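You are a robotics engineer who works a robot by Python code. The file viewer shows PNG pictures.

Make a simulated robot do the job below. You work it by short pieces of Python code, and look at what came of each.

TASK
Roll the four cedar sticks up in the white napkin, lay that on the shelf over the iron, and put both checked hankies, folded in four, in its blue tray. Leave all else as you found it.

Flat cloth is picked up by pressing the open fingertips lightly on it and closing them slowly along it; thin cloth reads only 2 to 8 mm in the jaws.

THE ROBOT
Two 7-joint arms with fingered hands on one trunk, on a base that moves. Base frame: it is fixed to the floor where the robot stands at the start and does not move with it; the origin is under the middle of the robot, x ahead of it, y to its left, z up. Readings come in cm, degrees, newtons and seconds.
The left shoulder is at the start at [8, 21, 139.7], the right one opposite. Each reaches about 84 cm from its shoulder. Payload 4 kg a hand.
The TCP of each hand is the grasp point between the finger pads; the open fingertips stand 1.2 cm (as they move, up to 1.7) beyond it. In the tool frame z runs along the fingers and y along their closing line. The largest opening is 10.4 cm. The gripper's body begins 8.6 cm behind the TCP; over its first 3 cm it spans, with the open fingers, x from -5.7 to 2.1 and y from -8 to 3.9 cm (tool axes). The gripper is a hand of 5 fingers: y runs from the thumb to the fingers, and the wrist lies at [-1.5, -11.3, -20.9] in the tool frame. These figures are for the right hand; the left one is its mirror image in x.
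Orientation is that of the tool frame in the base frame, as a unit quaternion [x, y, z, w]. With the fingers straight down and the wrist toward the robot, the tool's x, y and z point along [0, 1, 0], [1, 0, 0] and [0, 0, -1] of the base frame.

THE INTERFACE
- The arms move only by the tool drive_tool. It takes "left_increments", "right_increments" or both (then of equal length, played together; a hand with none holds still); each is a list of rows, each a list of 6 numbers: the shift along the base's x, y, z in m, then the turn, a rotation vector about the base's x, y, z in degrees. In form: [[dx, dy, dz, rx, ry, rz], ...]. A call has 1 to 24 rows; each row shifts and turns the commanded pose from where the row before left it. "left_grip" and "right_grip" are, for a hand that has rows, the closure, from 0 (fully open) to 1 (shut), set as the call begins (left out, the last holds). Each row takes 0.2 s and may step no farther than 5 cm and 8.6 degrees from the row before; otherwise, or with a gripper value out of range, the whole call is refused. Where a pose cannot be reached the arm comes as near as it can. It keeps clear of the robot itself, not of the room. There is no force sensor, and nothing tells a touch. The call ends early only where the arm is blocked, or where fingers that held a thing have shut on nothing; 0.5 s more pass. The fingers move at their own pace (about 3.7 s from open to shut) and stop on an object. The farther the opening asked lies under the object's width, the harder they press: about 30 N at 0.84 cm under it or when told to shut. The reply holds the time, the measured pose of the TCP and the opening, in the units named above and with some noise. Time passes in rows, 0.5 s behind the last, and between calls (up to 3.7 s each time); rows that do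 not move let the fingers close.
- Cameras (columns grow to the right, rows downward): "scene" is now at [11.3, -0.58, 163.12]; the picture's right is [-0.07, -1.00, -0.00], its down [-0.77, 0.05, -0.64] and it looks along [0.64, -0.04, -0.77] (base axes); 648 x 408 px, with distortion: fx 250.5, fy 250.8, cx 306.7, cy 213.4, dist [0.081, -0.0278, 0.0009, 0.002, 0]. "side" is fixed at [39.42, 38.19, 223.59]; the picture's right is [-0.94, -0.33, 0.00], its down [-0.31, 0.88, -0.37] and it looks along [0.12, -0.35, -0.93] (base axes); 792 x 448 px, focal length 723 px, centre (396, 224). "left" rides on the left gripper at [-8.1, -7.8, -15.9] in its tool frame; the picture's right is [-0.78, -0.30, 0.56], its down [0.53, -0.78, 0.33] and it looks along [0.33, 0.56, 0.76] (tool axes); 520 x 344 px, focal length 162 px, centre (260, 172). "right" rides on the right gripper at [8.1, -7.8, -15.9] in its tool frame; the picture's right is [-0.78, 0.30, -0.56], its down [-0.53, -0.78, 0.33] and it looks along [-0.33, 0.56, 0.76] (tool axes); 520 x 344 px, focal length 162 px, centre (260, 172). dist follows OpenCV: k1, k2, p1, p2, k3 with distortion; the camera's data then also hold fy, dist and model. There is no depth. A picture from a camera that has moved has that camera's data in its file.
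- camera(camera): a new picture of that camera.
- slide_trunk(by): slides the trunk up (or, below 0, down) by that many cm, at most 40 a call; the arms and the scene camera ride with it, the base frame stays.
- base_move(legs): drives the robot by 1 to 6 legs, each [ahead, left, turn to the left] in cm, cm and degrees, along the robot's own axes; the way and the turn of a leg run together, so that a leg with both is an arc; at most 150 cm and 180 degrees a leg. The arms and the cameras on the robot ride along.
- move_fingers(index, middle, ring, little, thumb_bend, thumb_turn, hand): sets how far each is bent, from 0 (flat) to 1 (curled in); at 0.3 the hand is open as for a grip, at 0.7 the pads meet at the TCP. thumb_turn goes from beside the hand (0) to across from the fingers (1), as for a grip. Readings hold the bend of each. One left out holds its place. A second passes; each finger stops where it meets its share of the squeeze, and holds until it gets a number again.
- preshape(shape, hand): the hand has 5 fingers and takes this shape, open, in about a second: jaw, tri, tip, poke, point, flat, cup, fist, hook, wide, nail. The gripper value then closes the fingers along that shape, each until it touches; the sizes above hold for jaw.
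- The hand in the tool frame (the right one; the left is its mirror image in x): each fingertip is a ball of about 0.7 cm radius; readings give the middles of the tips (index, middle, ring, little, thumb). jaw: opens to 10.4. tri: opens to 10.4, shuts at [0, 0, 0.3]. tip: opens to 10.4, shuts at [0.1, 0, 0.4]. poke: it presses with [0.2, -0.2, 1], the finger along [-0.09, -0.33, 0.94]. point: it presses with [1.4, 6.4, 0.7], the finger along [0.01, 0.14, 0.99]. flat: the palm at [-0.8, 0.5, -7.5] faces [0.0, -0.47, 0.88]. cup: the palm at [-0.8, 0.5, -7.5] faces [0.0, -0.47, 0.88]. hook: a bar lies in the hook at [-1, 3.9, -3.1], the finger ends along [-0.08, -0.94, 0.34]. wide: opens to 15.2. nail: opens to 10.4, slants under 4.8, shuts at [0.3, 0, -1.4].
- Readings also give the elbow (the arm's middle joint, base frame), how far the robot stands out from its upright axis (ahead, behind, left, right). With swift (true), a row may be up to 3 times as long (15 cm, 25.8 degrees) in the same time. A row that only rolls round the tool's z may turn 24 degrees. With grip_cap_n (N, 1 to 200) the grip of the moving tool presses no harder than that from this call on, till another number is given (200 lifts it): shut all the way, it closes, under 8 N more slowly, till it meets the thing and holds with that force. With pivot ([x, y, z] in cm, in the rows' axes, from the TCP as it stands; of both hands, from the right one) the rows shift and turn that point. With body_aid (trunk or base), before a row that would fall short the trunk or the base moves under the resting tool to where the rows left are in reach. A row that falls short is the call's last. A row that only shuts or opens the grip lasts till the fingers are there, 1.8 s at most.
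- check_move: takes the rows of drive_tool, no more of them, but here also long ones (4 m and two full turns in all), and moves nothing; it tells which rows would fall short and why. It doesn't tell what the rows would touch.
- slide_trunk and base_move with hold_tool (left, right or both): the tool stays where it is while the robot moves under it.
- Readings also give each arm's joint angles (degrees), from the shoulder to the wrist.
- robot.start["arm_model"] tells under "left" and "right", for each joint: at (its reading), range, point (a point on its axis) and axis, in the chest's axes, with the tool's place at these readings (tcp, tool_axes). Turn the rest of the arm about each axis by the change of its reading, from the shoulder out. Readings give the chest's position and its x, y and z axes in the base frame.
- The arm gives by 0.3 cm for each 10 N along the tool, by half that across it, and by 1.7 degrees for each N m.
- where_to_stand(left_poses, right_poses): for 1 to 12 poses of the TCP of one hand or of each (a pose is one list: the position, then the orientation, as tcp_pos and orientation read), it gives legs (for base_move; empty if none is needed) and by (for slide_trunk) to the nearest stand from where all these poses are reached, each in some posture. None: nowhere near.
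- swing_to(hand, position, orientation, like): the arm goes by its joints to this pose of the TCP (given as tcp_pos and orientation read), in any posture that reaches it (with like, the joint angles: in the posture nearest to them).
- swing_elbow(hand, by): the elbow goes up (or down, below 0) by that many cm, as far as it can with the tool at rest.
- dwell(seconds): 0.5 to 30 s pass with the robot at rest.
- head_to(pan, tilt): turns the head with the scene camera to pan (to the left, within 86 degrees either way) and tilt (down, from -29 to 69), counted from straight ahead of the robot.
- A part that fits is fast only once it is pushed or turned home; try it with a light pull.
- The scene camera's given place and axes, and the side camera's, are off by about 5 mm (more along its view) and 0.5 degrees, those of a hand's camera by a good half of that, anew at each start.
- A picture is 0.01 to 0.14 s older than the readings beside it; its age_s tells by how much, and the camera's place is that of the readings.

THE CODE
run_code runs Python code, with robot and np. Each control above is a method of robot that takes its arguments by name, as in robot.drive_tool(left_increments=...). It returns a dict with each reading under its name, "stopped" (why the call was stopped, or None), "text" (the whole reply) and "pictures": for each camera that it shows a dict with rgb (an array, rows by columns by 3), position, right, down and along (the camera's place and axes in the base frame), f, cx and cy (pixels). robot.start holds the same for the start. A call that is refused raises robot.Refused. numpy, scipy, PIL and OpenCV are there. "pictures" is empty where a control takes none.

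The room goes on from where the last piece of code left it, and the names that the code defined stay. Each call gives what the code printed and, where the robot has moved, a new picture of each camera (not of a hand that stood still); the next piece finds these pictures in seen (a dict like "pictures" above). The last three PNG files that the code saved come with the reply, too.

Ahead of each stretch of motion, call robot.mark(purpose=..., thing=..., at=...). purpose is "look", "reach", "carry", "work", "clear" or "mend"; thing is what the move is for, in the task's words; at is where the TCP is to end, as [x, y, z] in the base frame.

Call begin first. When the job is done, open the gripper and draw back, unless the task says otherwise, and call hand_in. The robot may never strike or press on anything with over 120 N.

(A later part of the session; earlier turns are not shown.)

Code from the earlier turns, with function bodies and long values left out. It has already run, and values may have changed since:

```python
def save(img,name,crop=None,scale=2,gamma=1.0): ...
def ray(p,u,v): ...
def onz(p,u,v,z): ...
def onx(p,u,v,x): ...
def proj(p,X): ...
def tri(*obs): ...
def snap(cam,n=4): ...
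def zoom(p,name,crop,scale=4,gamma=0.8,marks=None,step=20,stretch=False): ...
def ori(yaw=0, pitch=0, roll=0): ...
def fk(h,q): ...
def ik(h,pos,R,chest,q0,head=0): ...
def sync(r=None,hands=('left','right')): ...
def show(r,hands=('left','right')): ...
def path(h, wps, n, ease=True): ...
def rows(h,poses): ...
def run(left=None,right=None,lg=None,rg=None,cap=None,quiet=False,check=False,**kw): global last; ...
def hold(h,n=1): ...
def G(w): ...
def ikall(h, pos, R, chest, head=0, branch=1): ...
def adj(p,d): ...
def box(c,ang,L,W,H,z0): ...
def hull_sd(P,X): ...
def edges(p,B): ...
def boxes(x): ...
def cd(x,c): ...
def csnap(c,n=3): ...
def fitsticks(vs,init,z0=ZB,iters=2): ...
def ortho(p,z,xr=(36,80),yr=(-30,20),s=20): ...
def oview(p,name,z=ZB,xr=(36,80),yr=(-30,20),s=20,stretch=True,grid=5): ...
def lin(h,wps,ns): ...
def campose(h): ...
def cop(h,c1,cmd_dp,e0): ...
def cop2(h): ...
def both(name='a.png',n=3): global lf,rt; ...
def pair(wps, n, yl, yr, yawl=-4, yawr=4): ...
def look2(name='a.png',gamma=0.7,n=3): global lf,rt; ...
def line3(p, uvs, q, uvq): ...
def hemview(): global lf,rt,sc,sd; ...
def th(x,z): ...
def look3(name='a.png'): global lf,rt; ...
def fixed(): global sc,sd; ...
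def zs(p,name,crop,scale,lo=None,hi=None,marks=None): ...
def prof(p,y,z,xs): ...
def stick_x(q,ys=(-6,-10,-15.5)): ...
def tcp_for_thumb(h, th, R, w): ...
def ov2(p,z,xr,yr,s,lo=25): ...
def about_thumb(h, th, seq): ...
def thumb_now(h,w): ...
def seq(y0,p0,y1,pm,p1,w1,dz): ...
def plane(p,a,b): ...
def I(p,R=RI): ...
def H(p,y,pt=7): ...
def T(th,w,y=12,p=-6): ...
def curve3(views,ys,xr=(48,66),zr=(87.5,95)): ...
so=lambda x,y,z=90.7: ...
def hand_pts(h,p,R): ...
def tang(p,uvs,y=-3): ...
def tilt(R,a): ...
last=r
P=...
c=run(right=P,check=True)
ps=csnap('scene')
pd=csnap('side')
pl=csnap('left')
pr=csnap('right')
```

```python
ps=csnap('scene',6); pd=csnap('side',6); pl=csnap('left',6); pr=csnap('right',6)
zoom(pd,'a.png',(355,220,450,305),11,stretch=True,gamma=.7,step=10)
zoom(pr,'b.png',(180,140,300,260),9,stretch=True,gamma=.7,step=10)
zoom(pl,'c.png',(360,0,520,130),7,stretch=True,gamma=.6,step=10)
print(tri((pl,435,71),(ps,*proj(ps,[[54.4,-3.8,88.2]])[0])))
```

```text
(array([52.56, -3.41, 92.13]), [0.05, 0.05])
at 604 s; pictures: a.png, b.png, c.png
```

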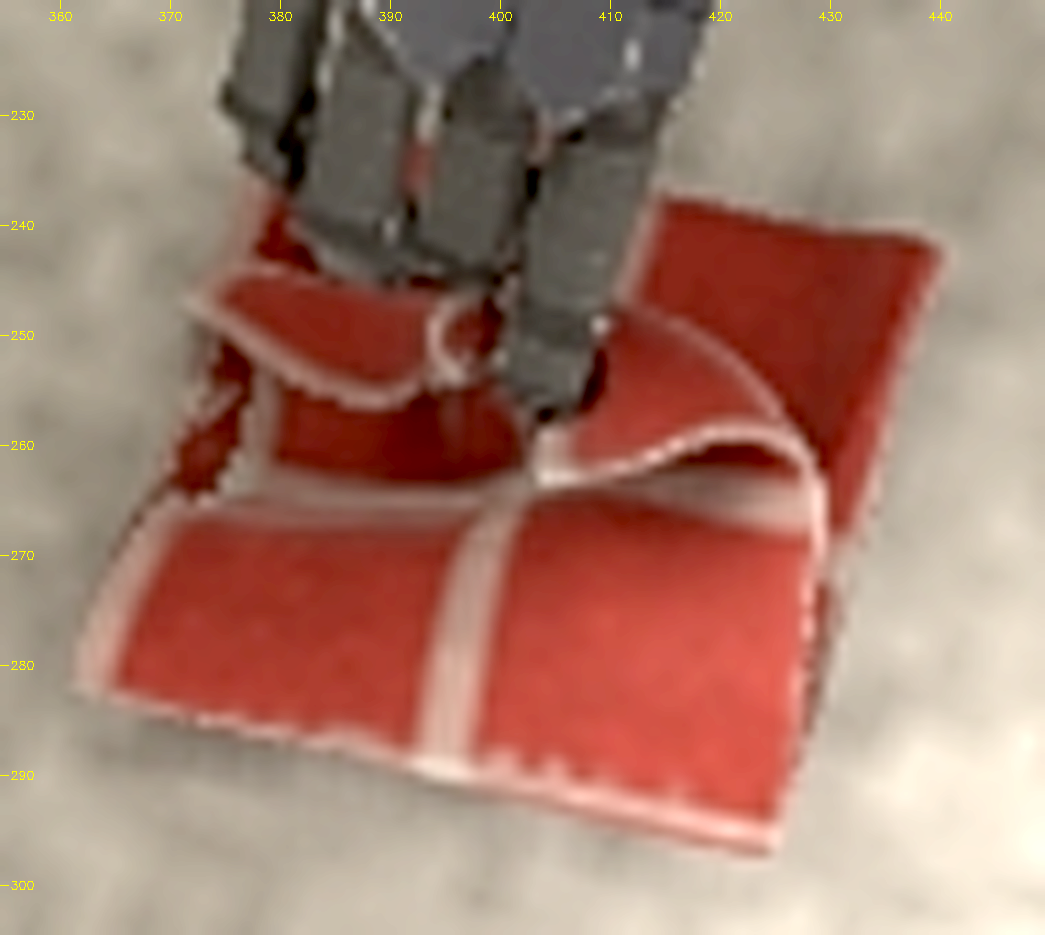

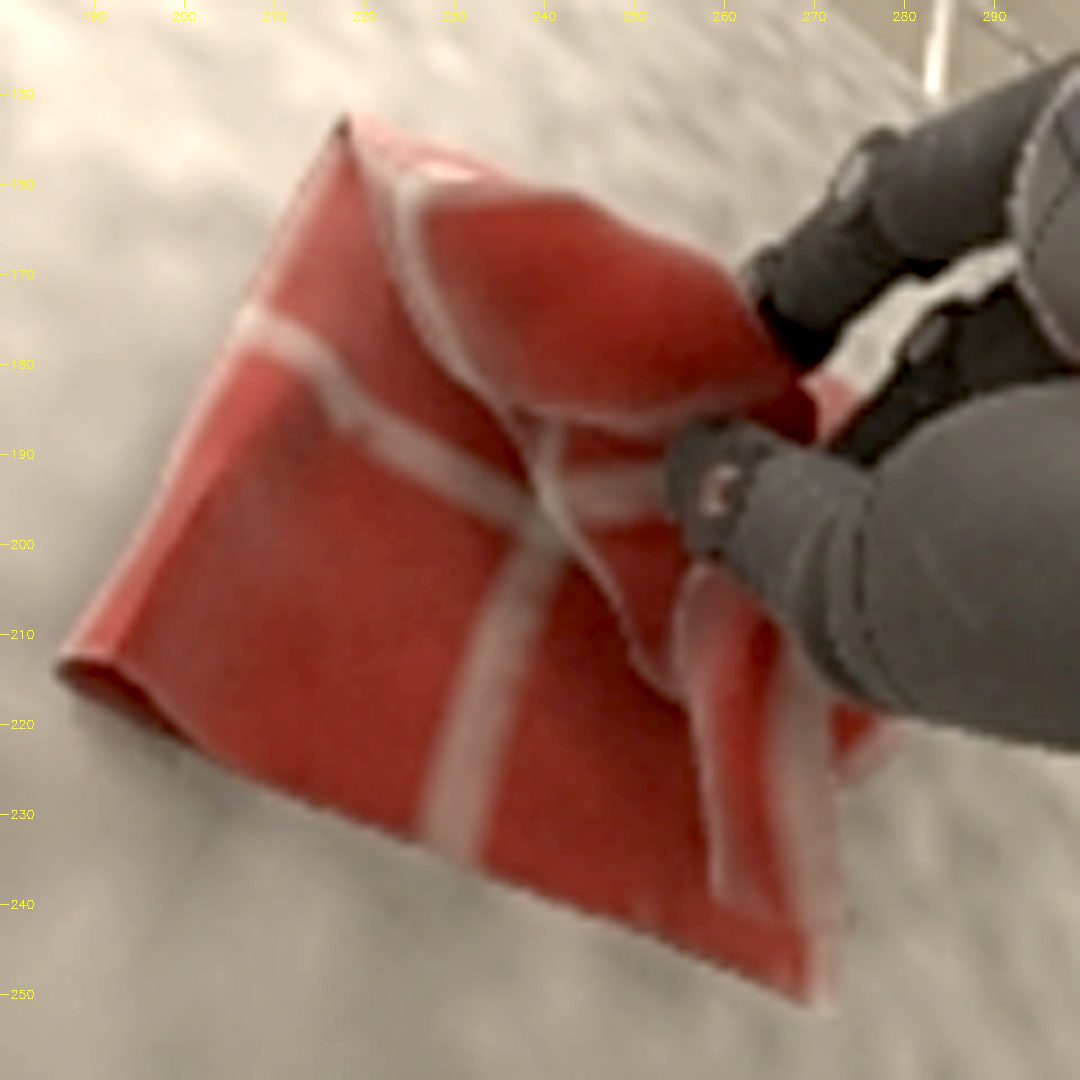

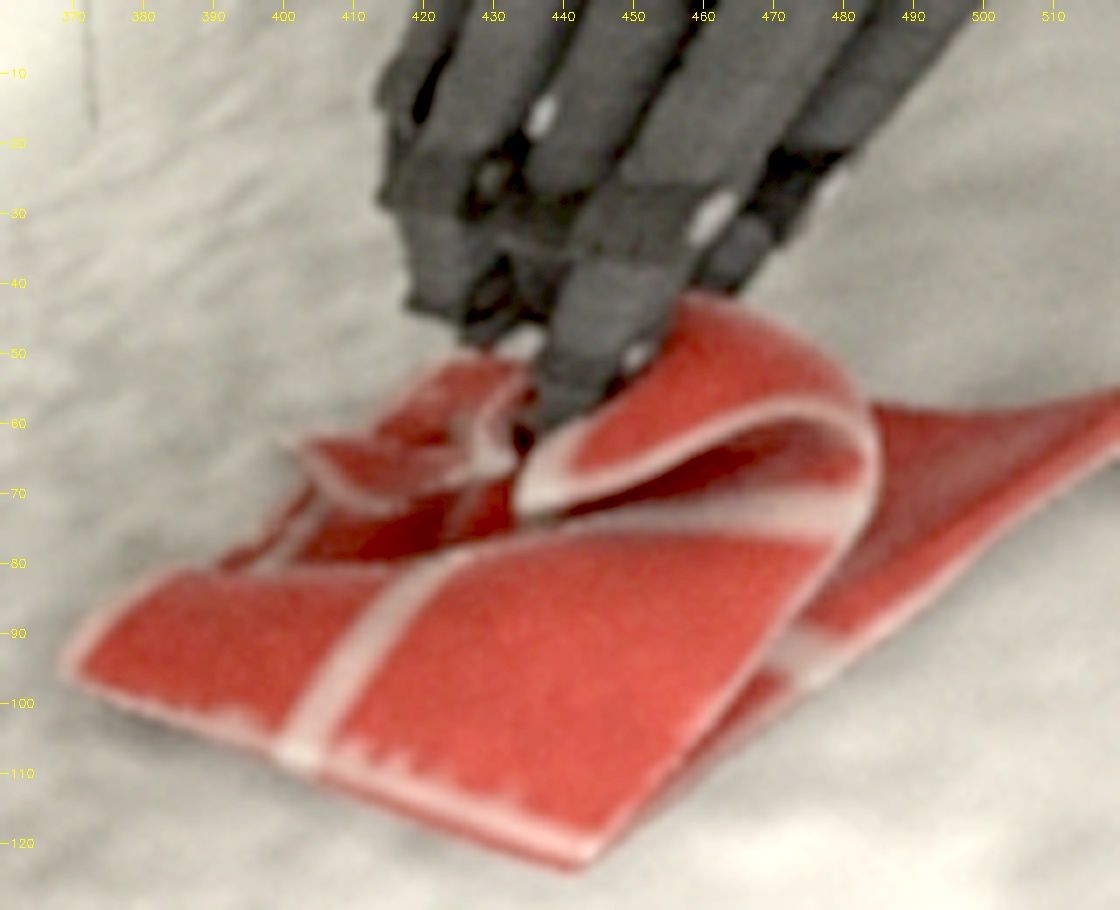

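```python
robot.mark(purpose='work',thing='red checked hanky',at=[53.7,-8.4,90.2])
P=path('right',[((53.7,-8.4,90.2),ori(91,12))],3)
run(right=P,quiet=True)
robot.mark(purpose='clear',thing='red checked hanky',at=[52.3,-15.5,95.5])
P=lin('right',[((53.7,-8.5,90.1),ori(91,11)),((53.2,-10.4,89.9),ori(91,8)),((52.3,-13.4,89.9),ori(91,6)),((52.3,-15,92),ori(91,4)),((52.3,-15.5,95.5),ori(91,2))],[2,3,3,1,2])
c=run(right=P,check=True)
if 'every row' in c['text']:
    r=run(right=P,rg=G(2.6))
ps=csnap('scene',4); pd=csnap('side',4); pl=csnap('left',4); pr=csnap('right',4)
zoom(pd,'a.png',(355,220,450,305),11,stretch=True,gamma=.7,step=10)
zoom(pl,'b.png',(360,20,520,140),7,stretch=True,gamma=.6,step=10)
oview(ps,'c.png',88.4,(42,66),(-18,8),36,True)
```

```text
right rows 11 max step 2.64 2.0
every row is in reach
right fingertips at the last pose, as now bent (base frame): [[51.5, -12.8, 95.3], [53.3, -15.7, 95.1], [54.8, -14.5, 95.5], [56.3, -14.3, 96.7], [51.6, -14.3, 95.7]]
t 607.2 stopped None
right [52.19, -15.45, 95.5] err [-0.11  0.05  0.  ] [0.5 0.2 0.1] w 2.75 bend [0.61, 0.6, 0.6, 0.6, 0.6, 1.0]
   tips [[0.65, 2.12, 0.27], [-1.15, 2.01, 0.49], [-2.7, 2.12, -0.07], [-4.18, 2.31, -1.18], [0.05, -2.11, 0.33]] q [60.1, 73.2, -111.6, 83.7, 117.4, -54.9, -82.9] elb [30.5, -43.2, 126.9]
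at 608 s; pictures: scene, right, side, a.png, b.png, c.png
```

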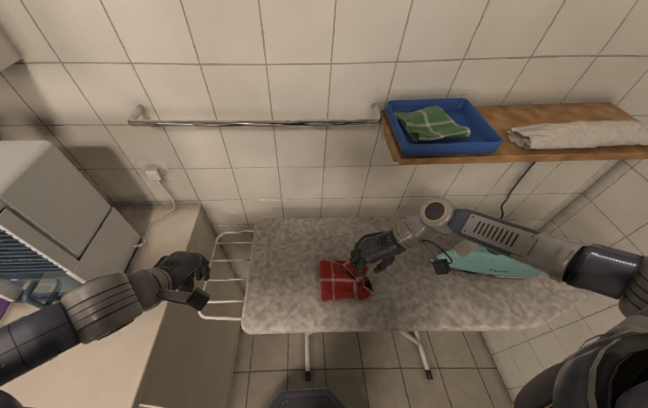

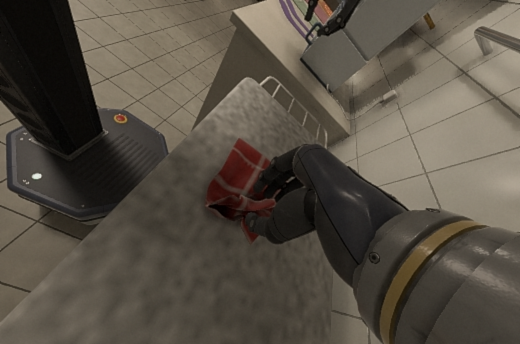

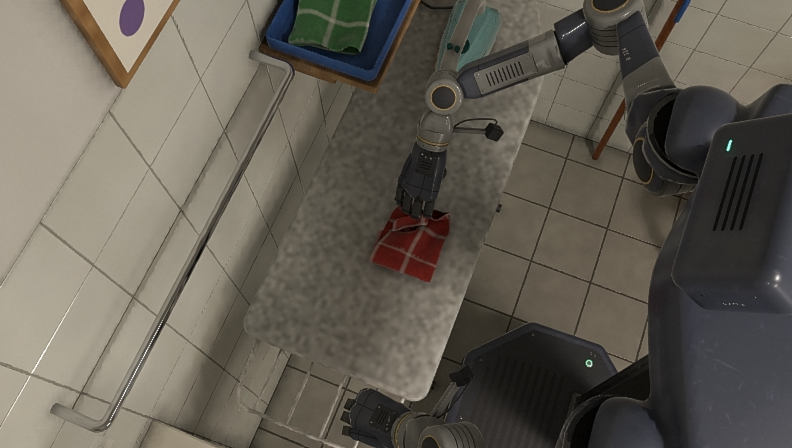

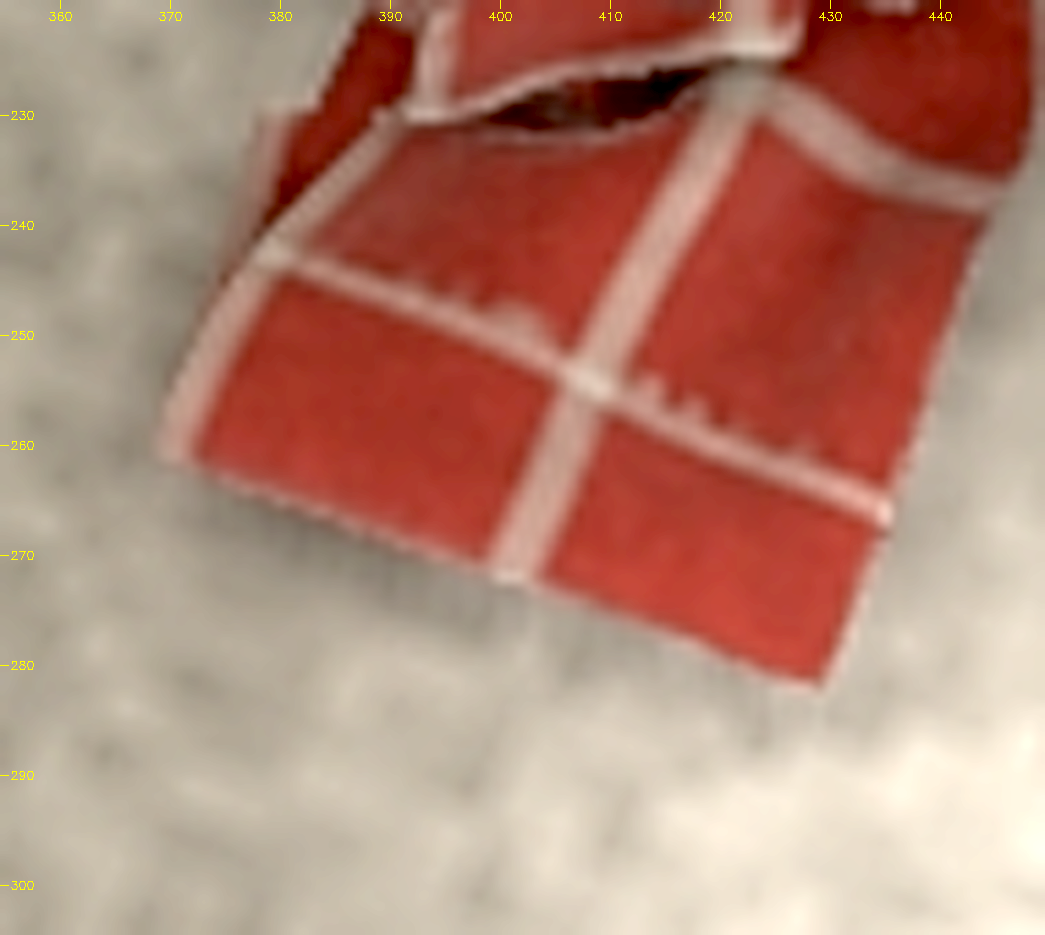

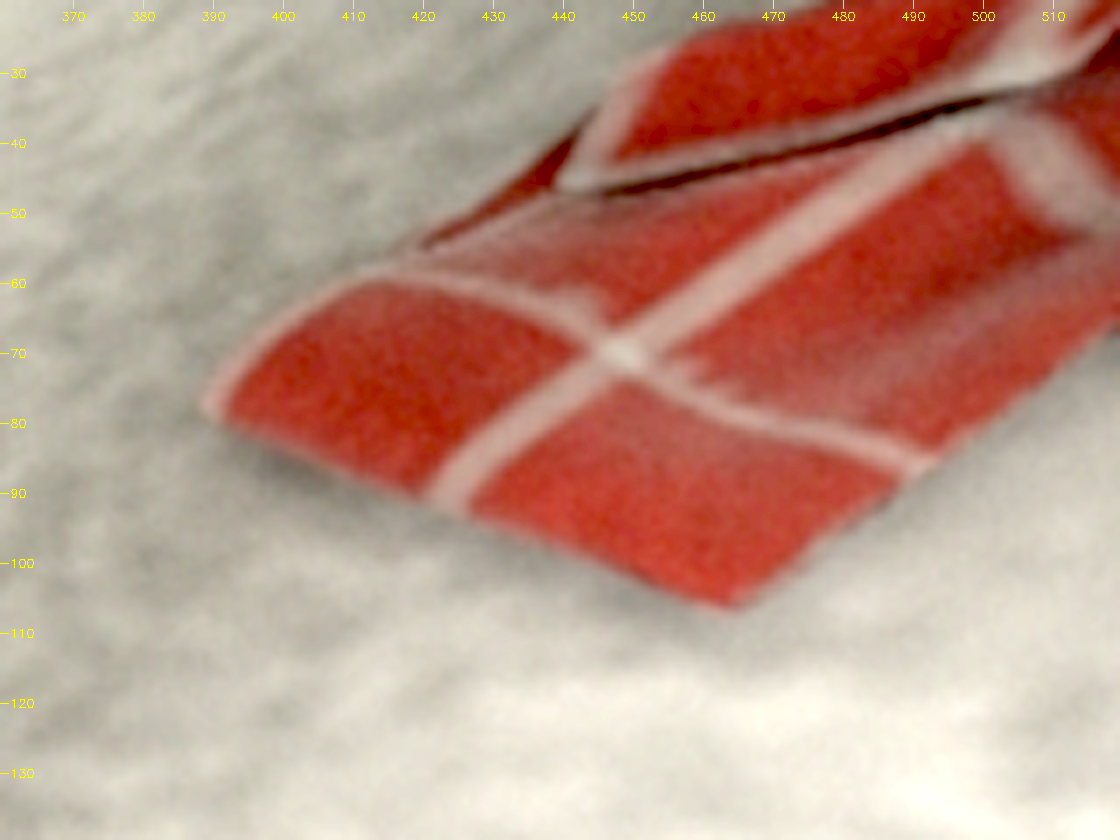

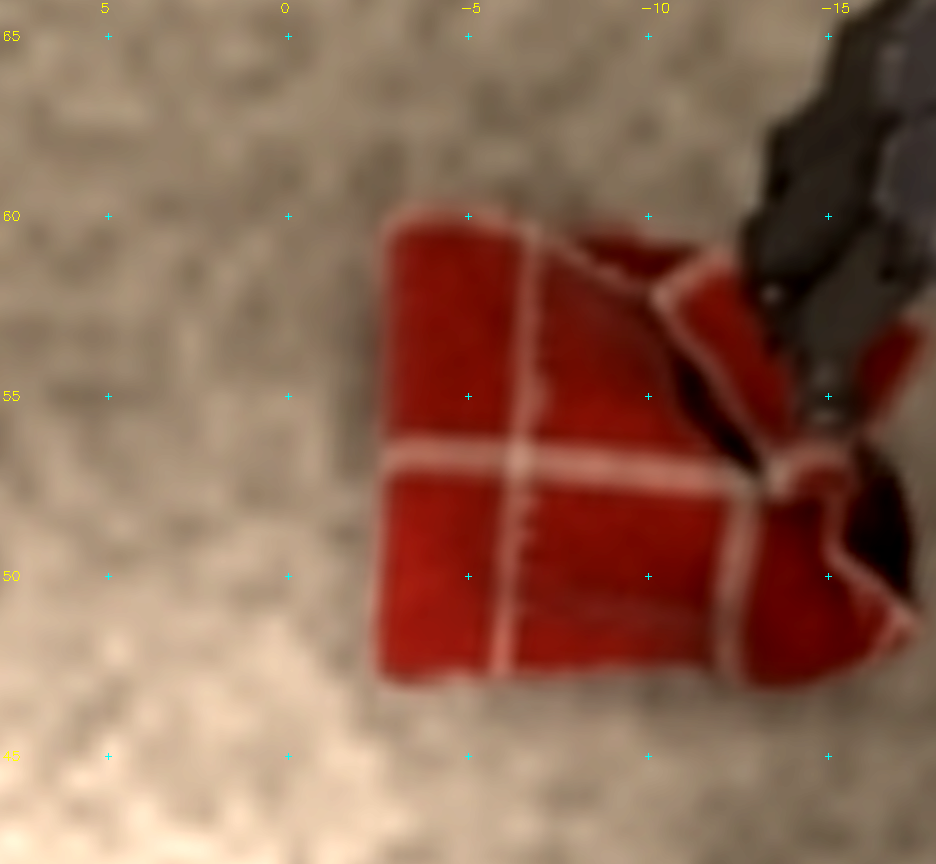

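```python
pr=csnap('right',6); pd=csnap('side',6); ps=csnap('scene',6)
zoom(pr,'a.png',(190,130,310,250),9,stretch=True,gamma=.6,step=10)
zoom(pd,'b.png',(365,190,460,290),10,stretch=True,gamma=.7,step=10)
zoom(ps,'c.png',(310,235,390,310),13,stretch=True,gamma=.6,step=10)
```

```text
at 608 s; pictures: a.png, b.png, c.png
```

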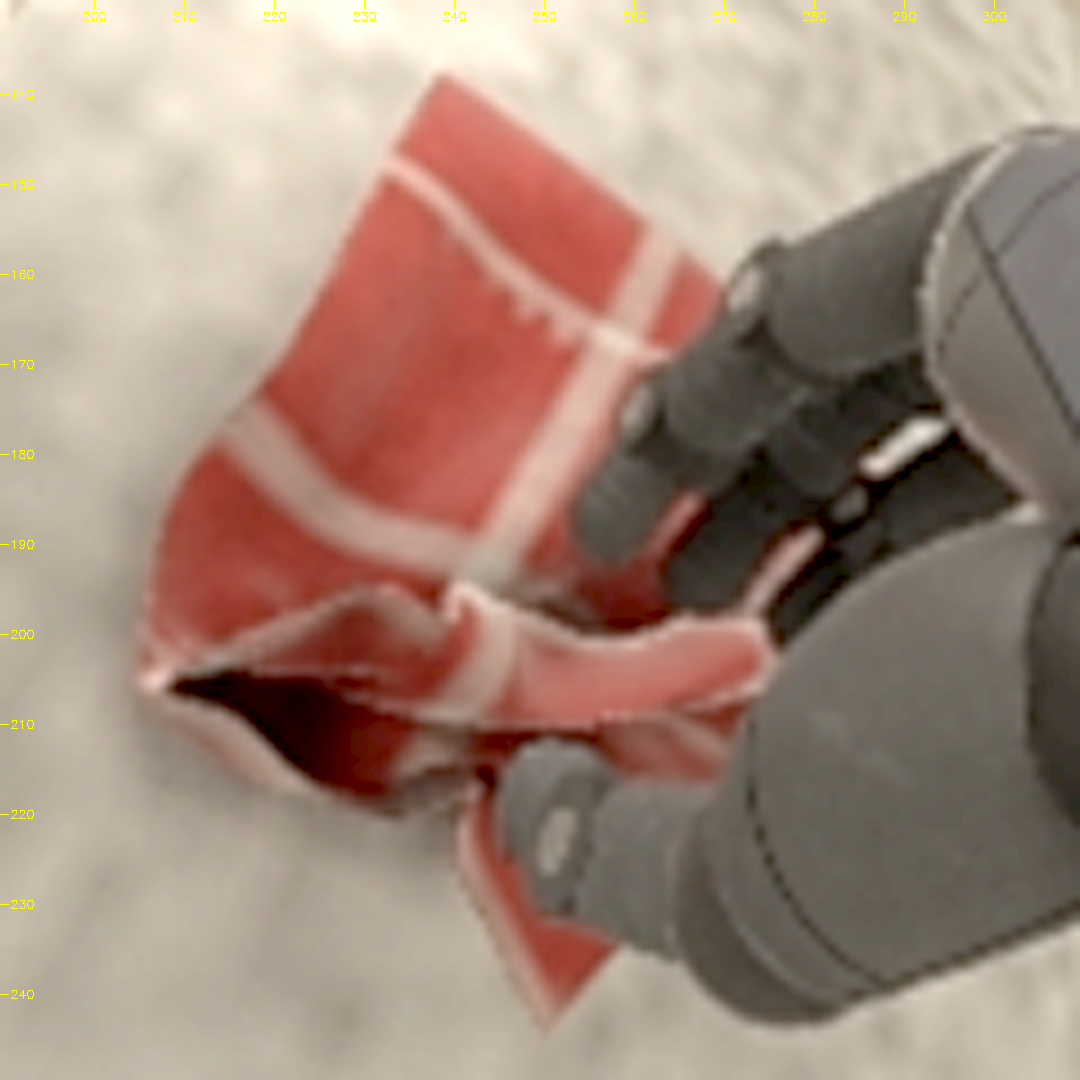

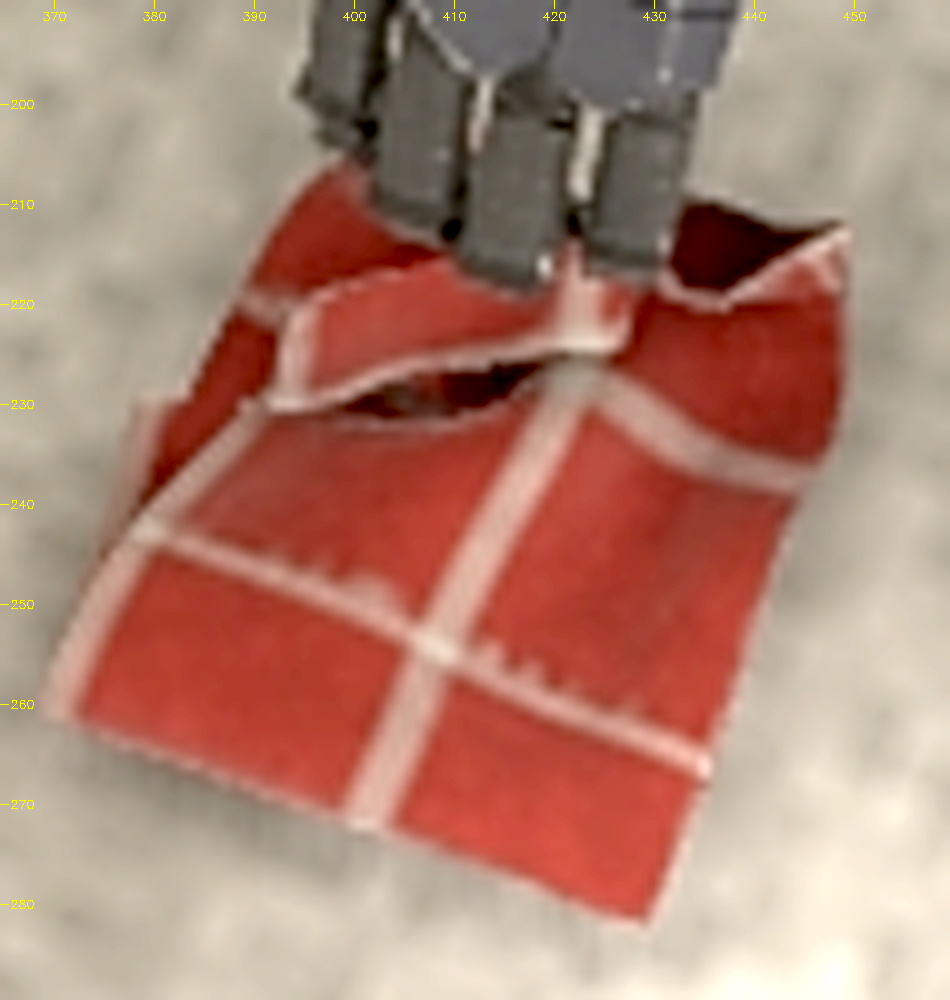

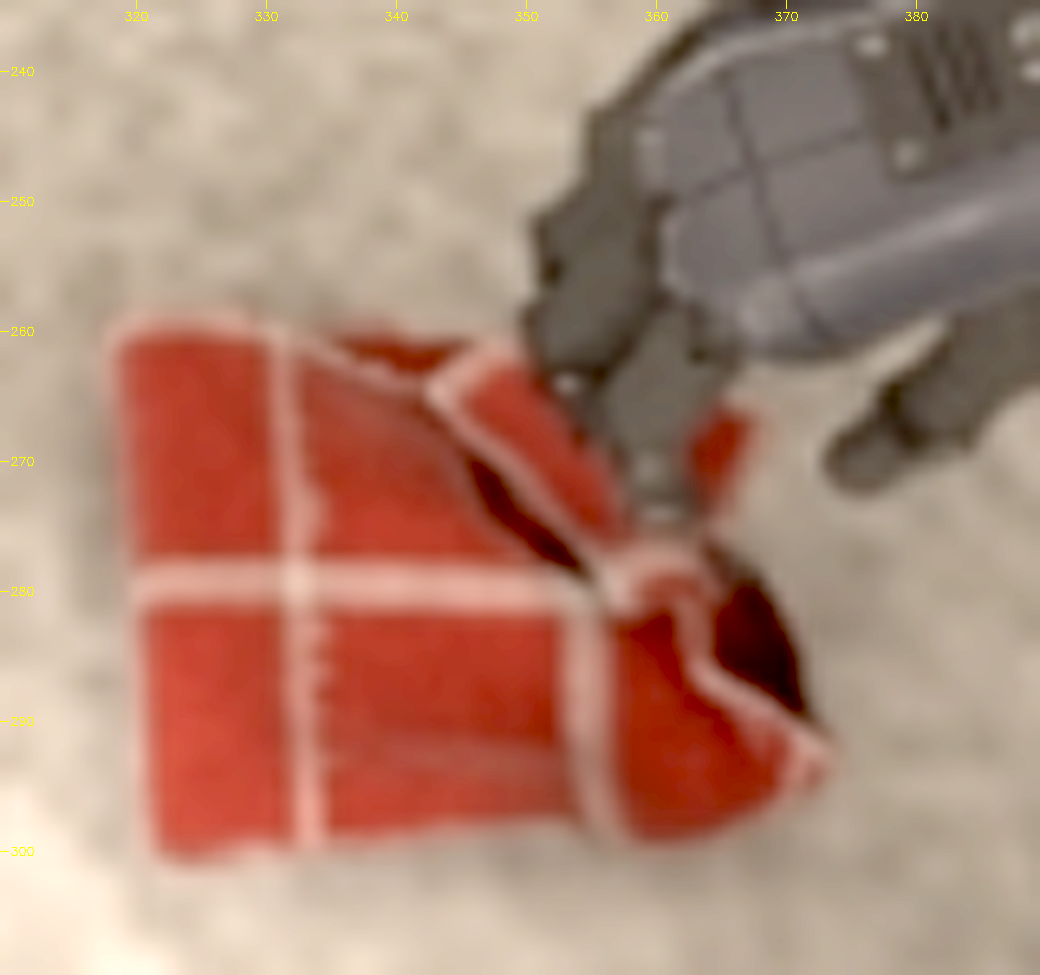

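```python
pl=csnap('left',6)
print('up far corner',tri((pd,393,230),(ps,343,265),(pl,440,46)))
print('up mid end',tri((pd,422,224),(ps,356.5,279.5),(pr,244,198)))
print('kink',tri((pd,427,224),(ps,357,281),(pr,240,195)))
print('near corner',tri((pd,449,212),(ps,373,293),(pr,206,205)))
print('near edge kink',tri((pd,436,220),(ps,363,286),(pr,231,195)))
print('low far corner',tri((ps,367.5,266),(pr,250.5,243)))
print('quarter x mid',tri((pd,423,227),(ps,355,280),(pr,244,192)))
print('quarter near',tri((pd,446,237),(ps,356,299),(pr,215,177)))
print('middle x mid',tri((pd,408,254),(ps,332.5,279.5),(pr,257,167),(pl,448,70)))
print('middle near',tri((pd,435,266),(ps,333.5,299),(pr,233,147),(pl,492,86)))
print('middle far',tri((pd,379,242),(ps,331,261),(pl,414,59)))
print('crease near',tri((pd,429,282),(ps,322,300),(pr,239,138),(pl,464,106)))
print('crease far',tri((pd,370,261),(ps,318.5,260),(pl,389,78)))
print('bottom far corner',onz(pd,378.5,230,88.2))
oview(pr,'a.png',88.6,(42,66),(-24,2),36,True)
oview(pd,'b.png',88.6,(42,66),(-24,2),36,True)
zoom(pl,'c.png',(380,0,520,120),8,stretch=True,gamma=.6,step=10)
```

```text
up far corner (array([ 57.3 , -10.08,  89.19]), [0.1, 0.04, 0.13])
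up mid end (array([ 52.28, -13.1 ,  89.78]), [0.15, 0.13, 0.26])
kink (array([ 51.41, -13.17,  90.25]), [0.24, 0.11, 0.2])
near corner (array([ 47.88, -16.96,  90.11]), [0.14, 0.16, 0.04])
near edge kink (array([ 49.85, -14.33,  90.83]), [0.14, 0.17, 0.3])
low far corner (array([ 57.37, -17.94,  87.46]), [0.06, 0.06])
quarter x mid (array([ 51.84, -12.46,  90.22]), [0.18, 0.11, 0.16])
quarter near (array([ 47.  , -12.19,  88.93]), [0.18, 0.15, 0.23])
middle x mid (array([52.73, -6.25, 89.49]), [0.01, 0.06, 0.01, 0.06])
middle near (array([47.03, -5.73, 89.46]), [0.07, 0.05, 0.18, 0.13])
middle far (array([58.86, -6.75, 89.24]), [0.11, 0.11, 0.09])
crease near (array([47.19, -2.53, 88.81]), [0.15, 0.12, 0.21, 0.1])
crease far (array([59.49, -2.72, 88.78]), [0.16, 0.2, 0.09])
bottom far corner [60.07994154 -9.52985408 88.2       ]
at 608 s; pictures: a.png, b.png, c.png
```

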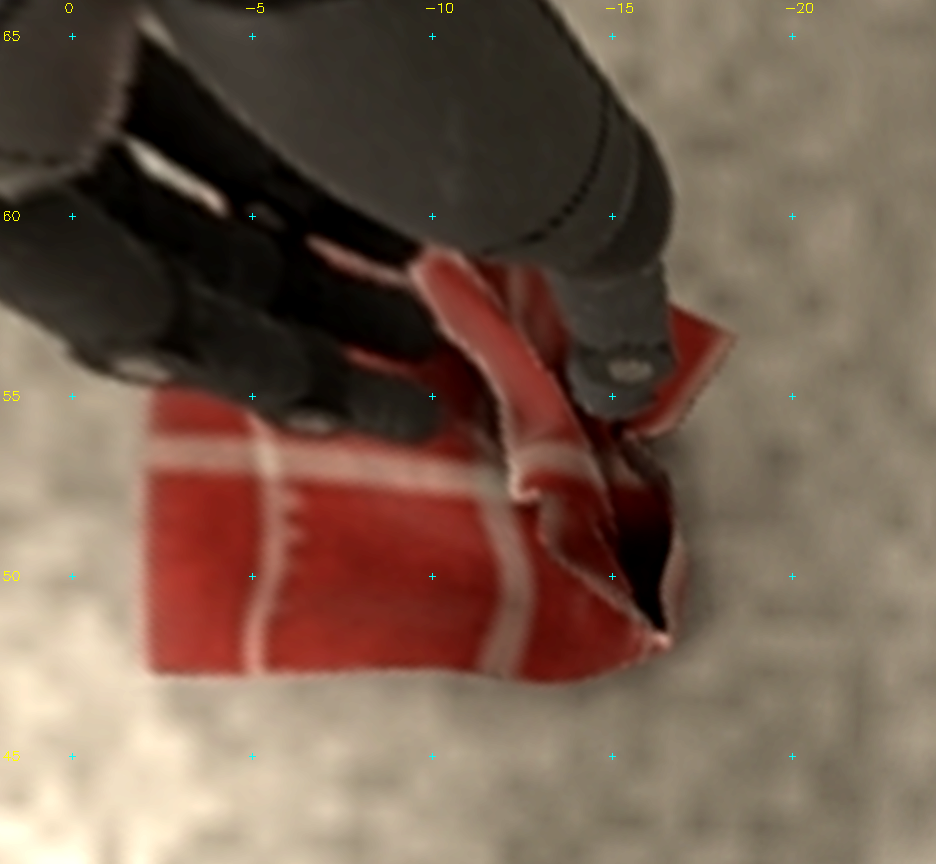

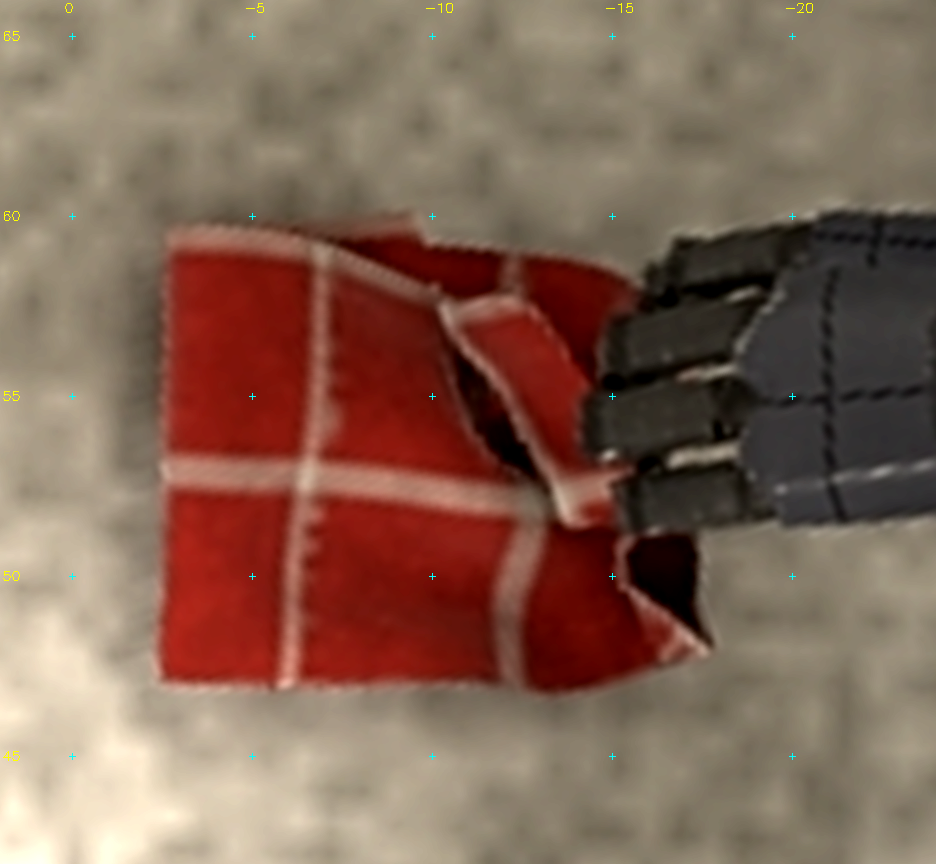

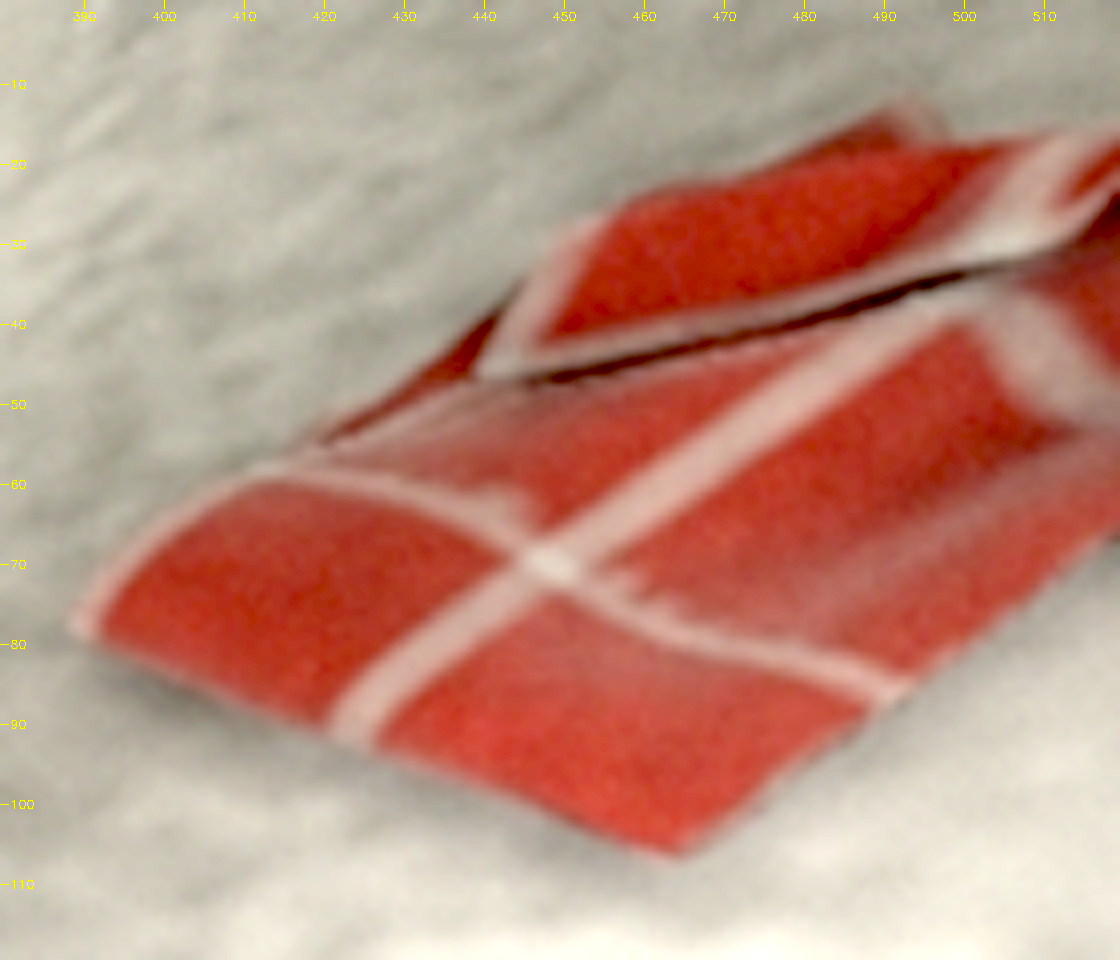

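```python
robot.mark(purpose='mend',thing='red checked hanky',at=[52.1,-8.9,89.75])
P=path('right',[((52.1,-10.2,94.0),ori(87,1)),((52.1,-8.9,91.3),ori(86,0)),((52.1,-8.9,89.75),ori(86,0))],[3,2,3])
c=run(right=P,check=True)
if 'every row' in c['text']:
    r=run(right=P,rg=G(0.6),cap=5)
    robot.mark(purpose='mend',thing='red checked hanky',at=[53.0,-1.1,89.75])
    P=lin('right',[((52.5,-5.4,89.75),ori(90,0))],[5])
    r=run(right=P)
ps=csnap('scene',4); pd=csnap('side',4); pl=csnap('left',4); pr=csnap('right',4)
zoom(pr,'a.png',(170,120,310,260),7,stretch=True,gamma=.6,step=10)
zoom(pl,'b.png',(360,20,520,140),7,stretch=True,gamma=.6,step=10)
oview(ps,'c.png',88.6,(42,66),(-20,6),36,True)
```

```text
right rows 8 max step 2.27 1.37
every row is in reach
right fingertips at the last pose, as now bent (base frame): [[51.4, -6.8, 89.4], [53.2, -6.9, 89.3], [54.8, -6.9, 89.7], [56.3, -6.8, 90.9], [51.8, -10.9, 89.4]]
t 609.7 stopped None
right [51.92, -8.83, 89.69] err [-0.18  0.07 -0.06] [0.4 0.2 0.6] w 0.78 bend [0.7, 0.69, 0.7, 0.7, 0.67, 1.0]
   tips [[0.54, 0.91, 0.39], [-1.05, 0.88, 0.25], [-2.72, 0.61, 0.04], [-4.19, 0.99, -1.18], [0.09, -0.38, 0.11]] q [50.0, 67.7, -118.1, 82.2, 109.6, -39.8, -70.6] elb [34.4, -39.9, 124.5]
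t 611.2 stopped None
right [52.32, -5.32, 89.7] err [-0.18  0.08 -0.05] [0.1 0.1 0.5] w 0.54 bend [0.67, 0.68, 0.68, 0.68, 0.68, 1.0]
   tips [[0.59, 1.07, 0.34], [-1.11, 0.99, 0.35], [-2.65, 0.98, -0.03], [-4.16, 1.2, -1.21], [-0.06, -1.02, 0.31]] q [43.0, 67.6, -116.8, 80.3, 109.6, -39.8, -69.2] elb [37.0, -37.7, 124.3]
at 611 s; pictures: scene, right, side, a.png, b.png, c.png
```

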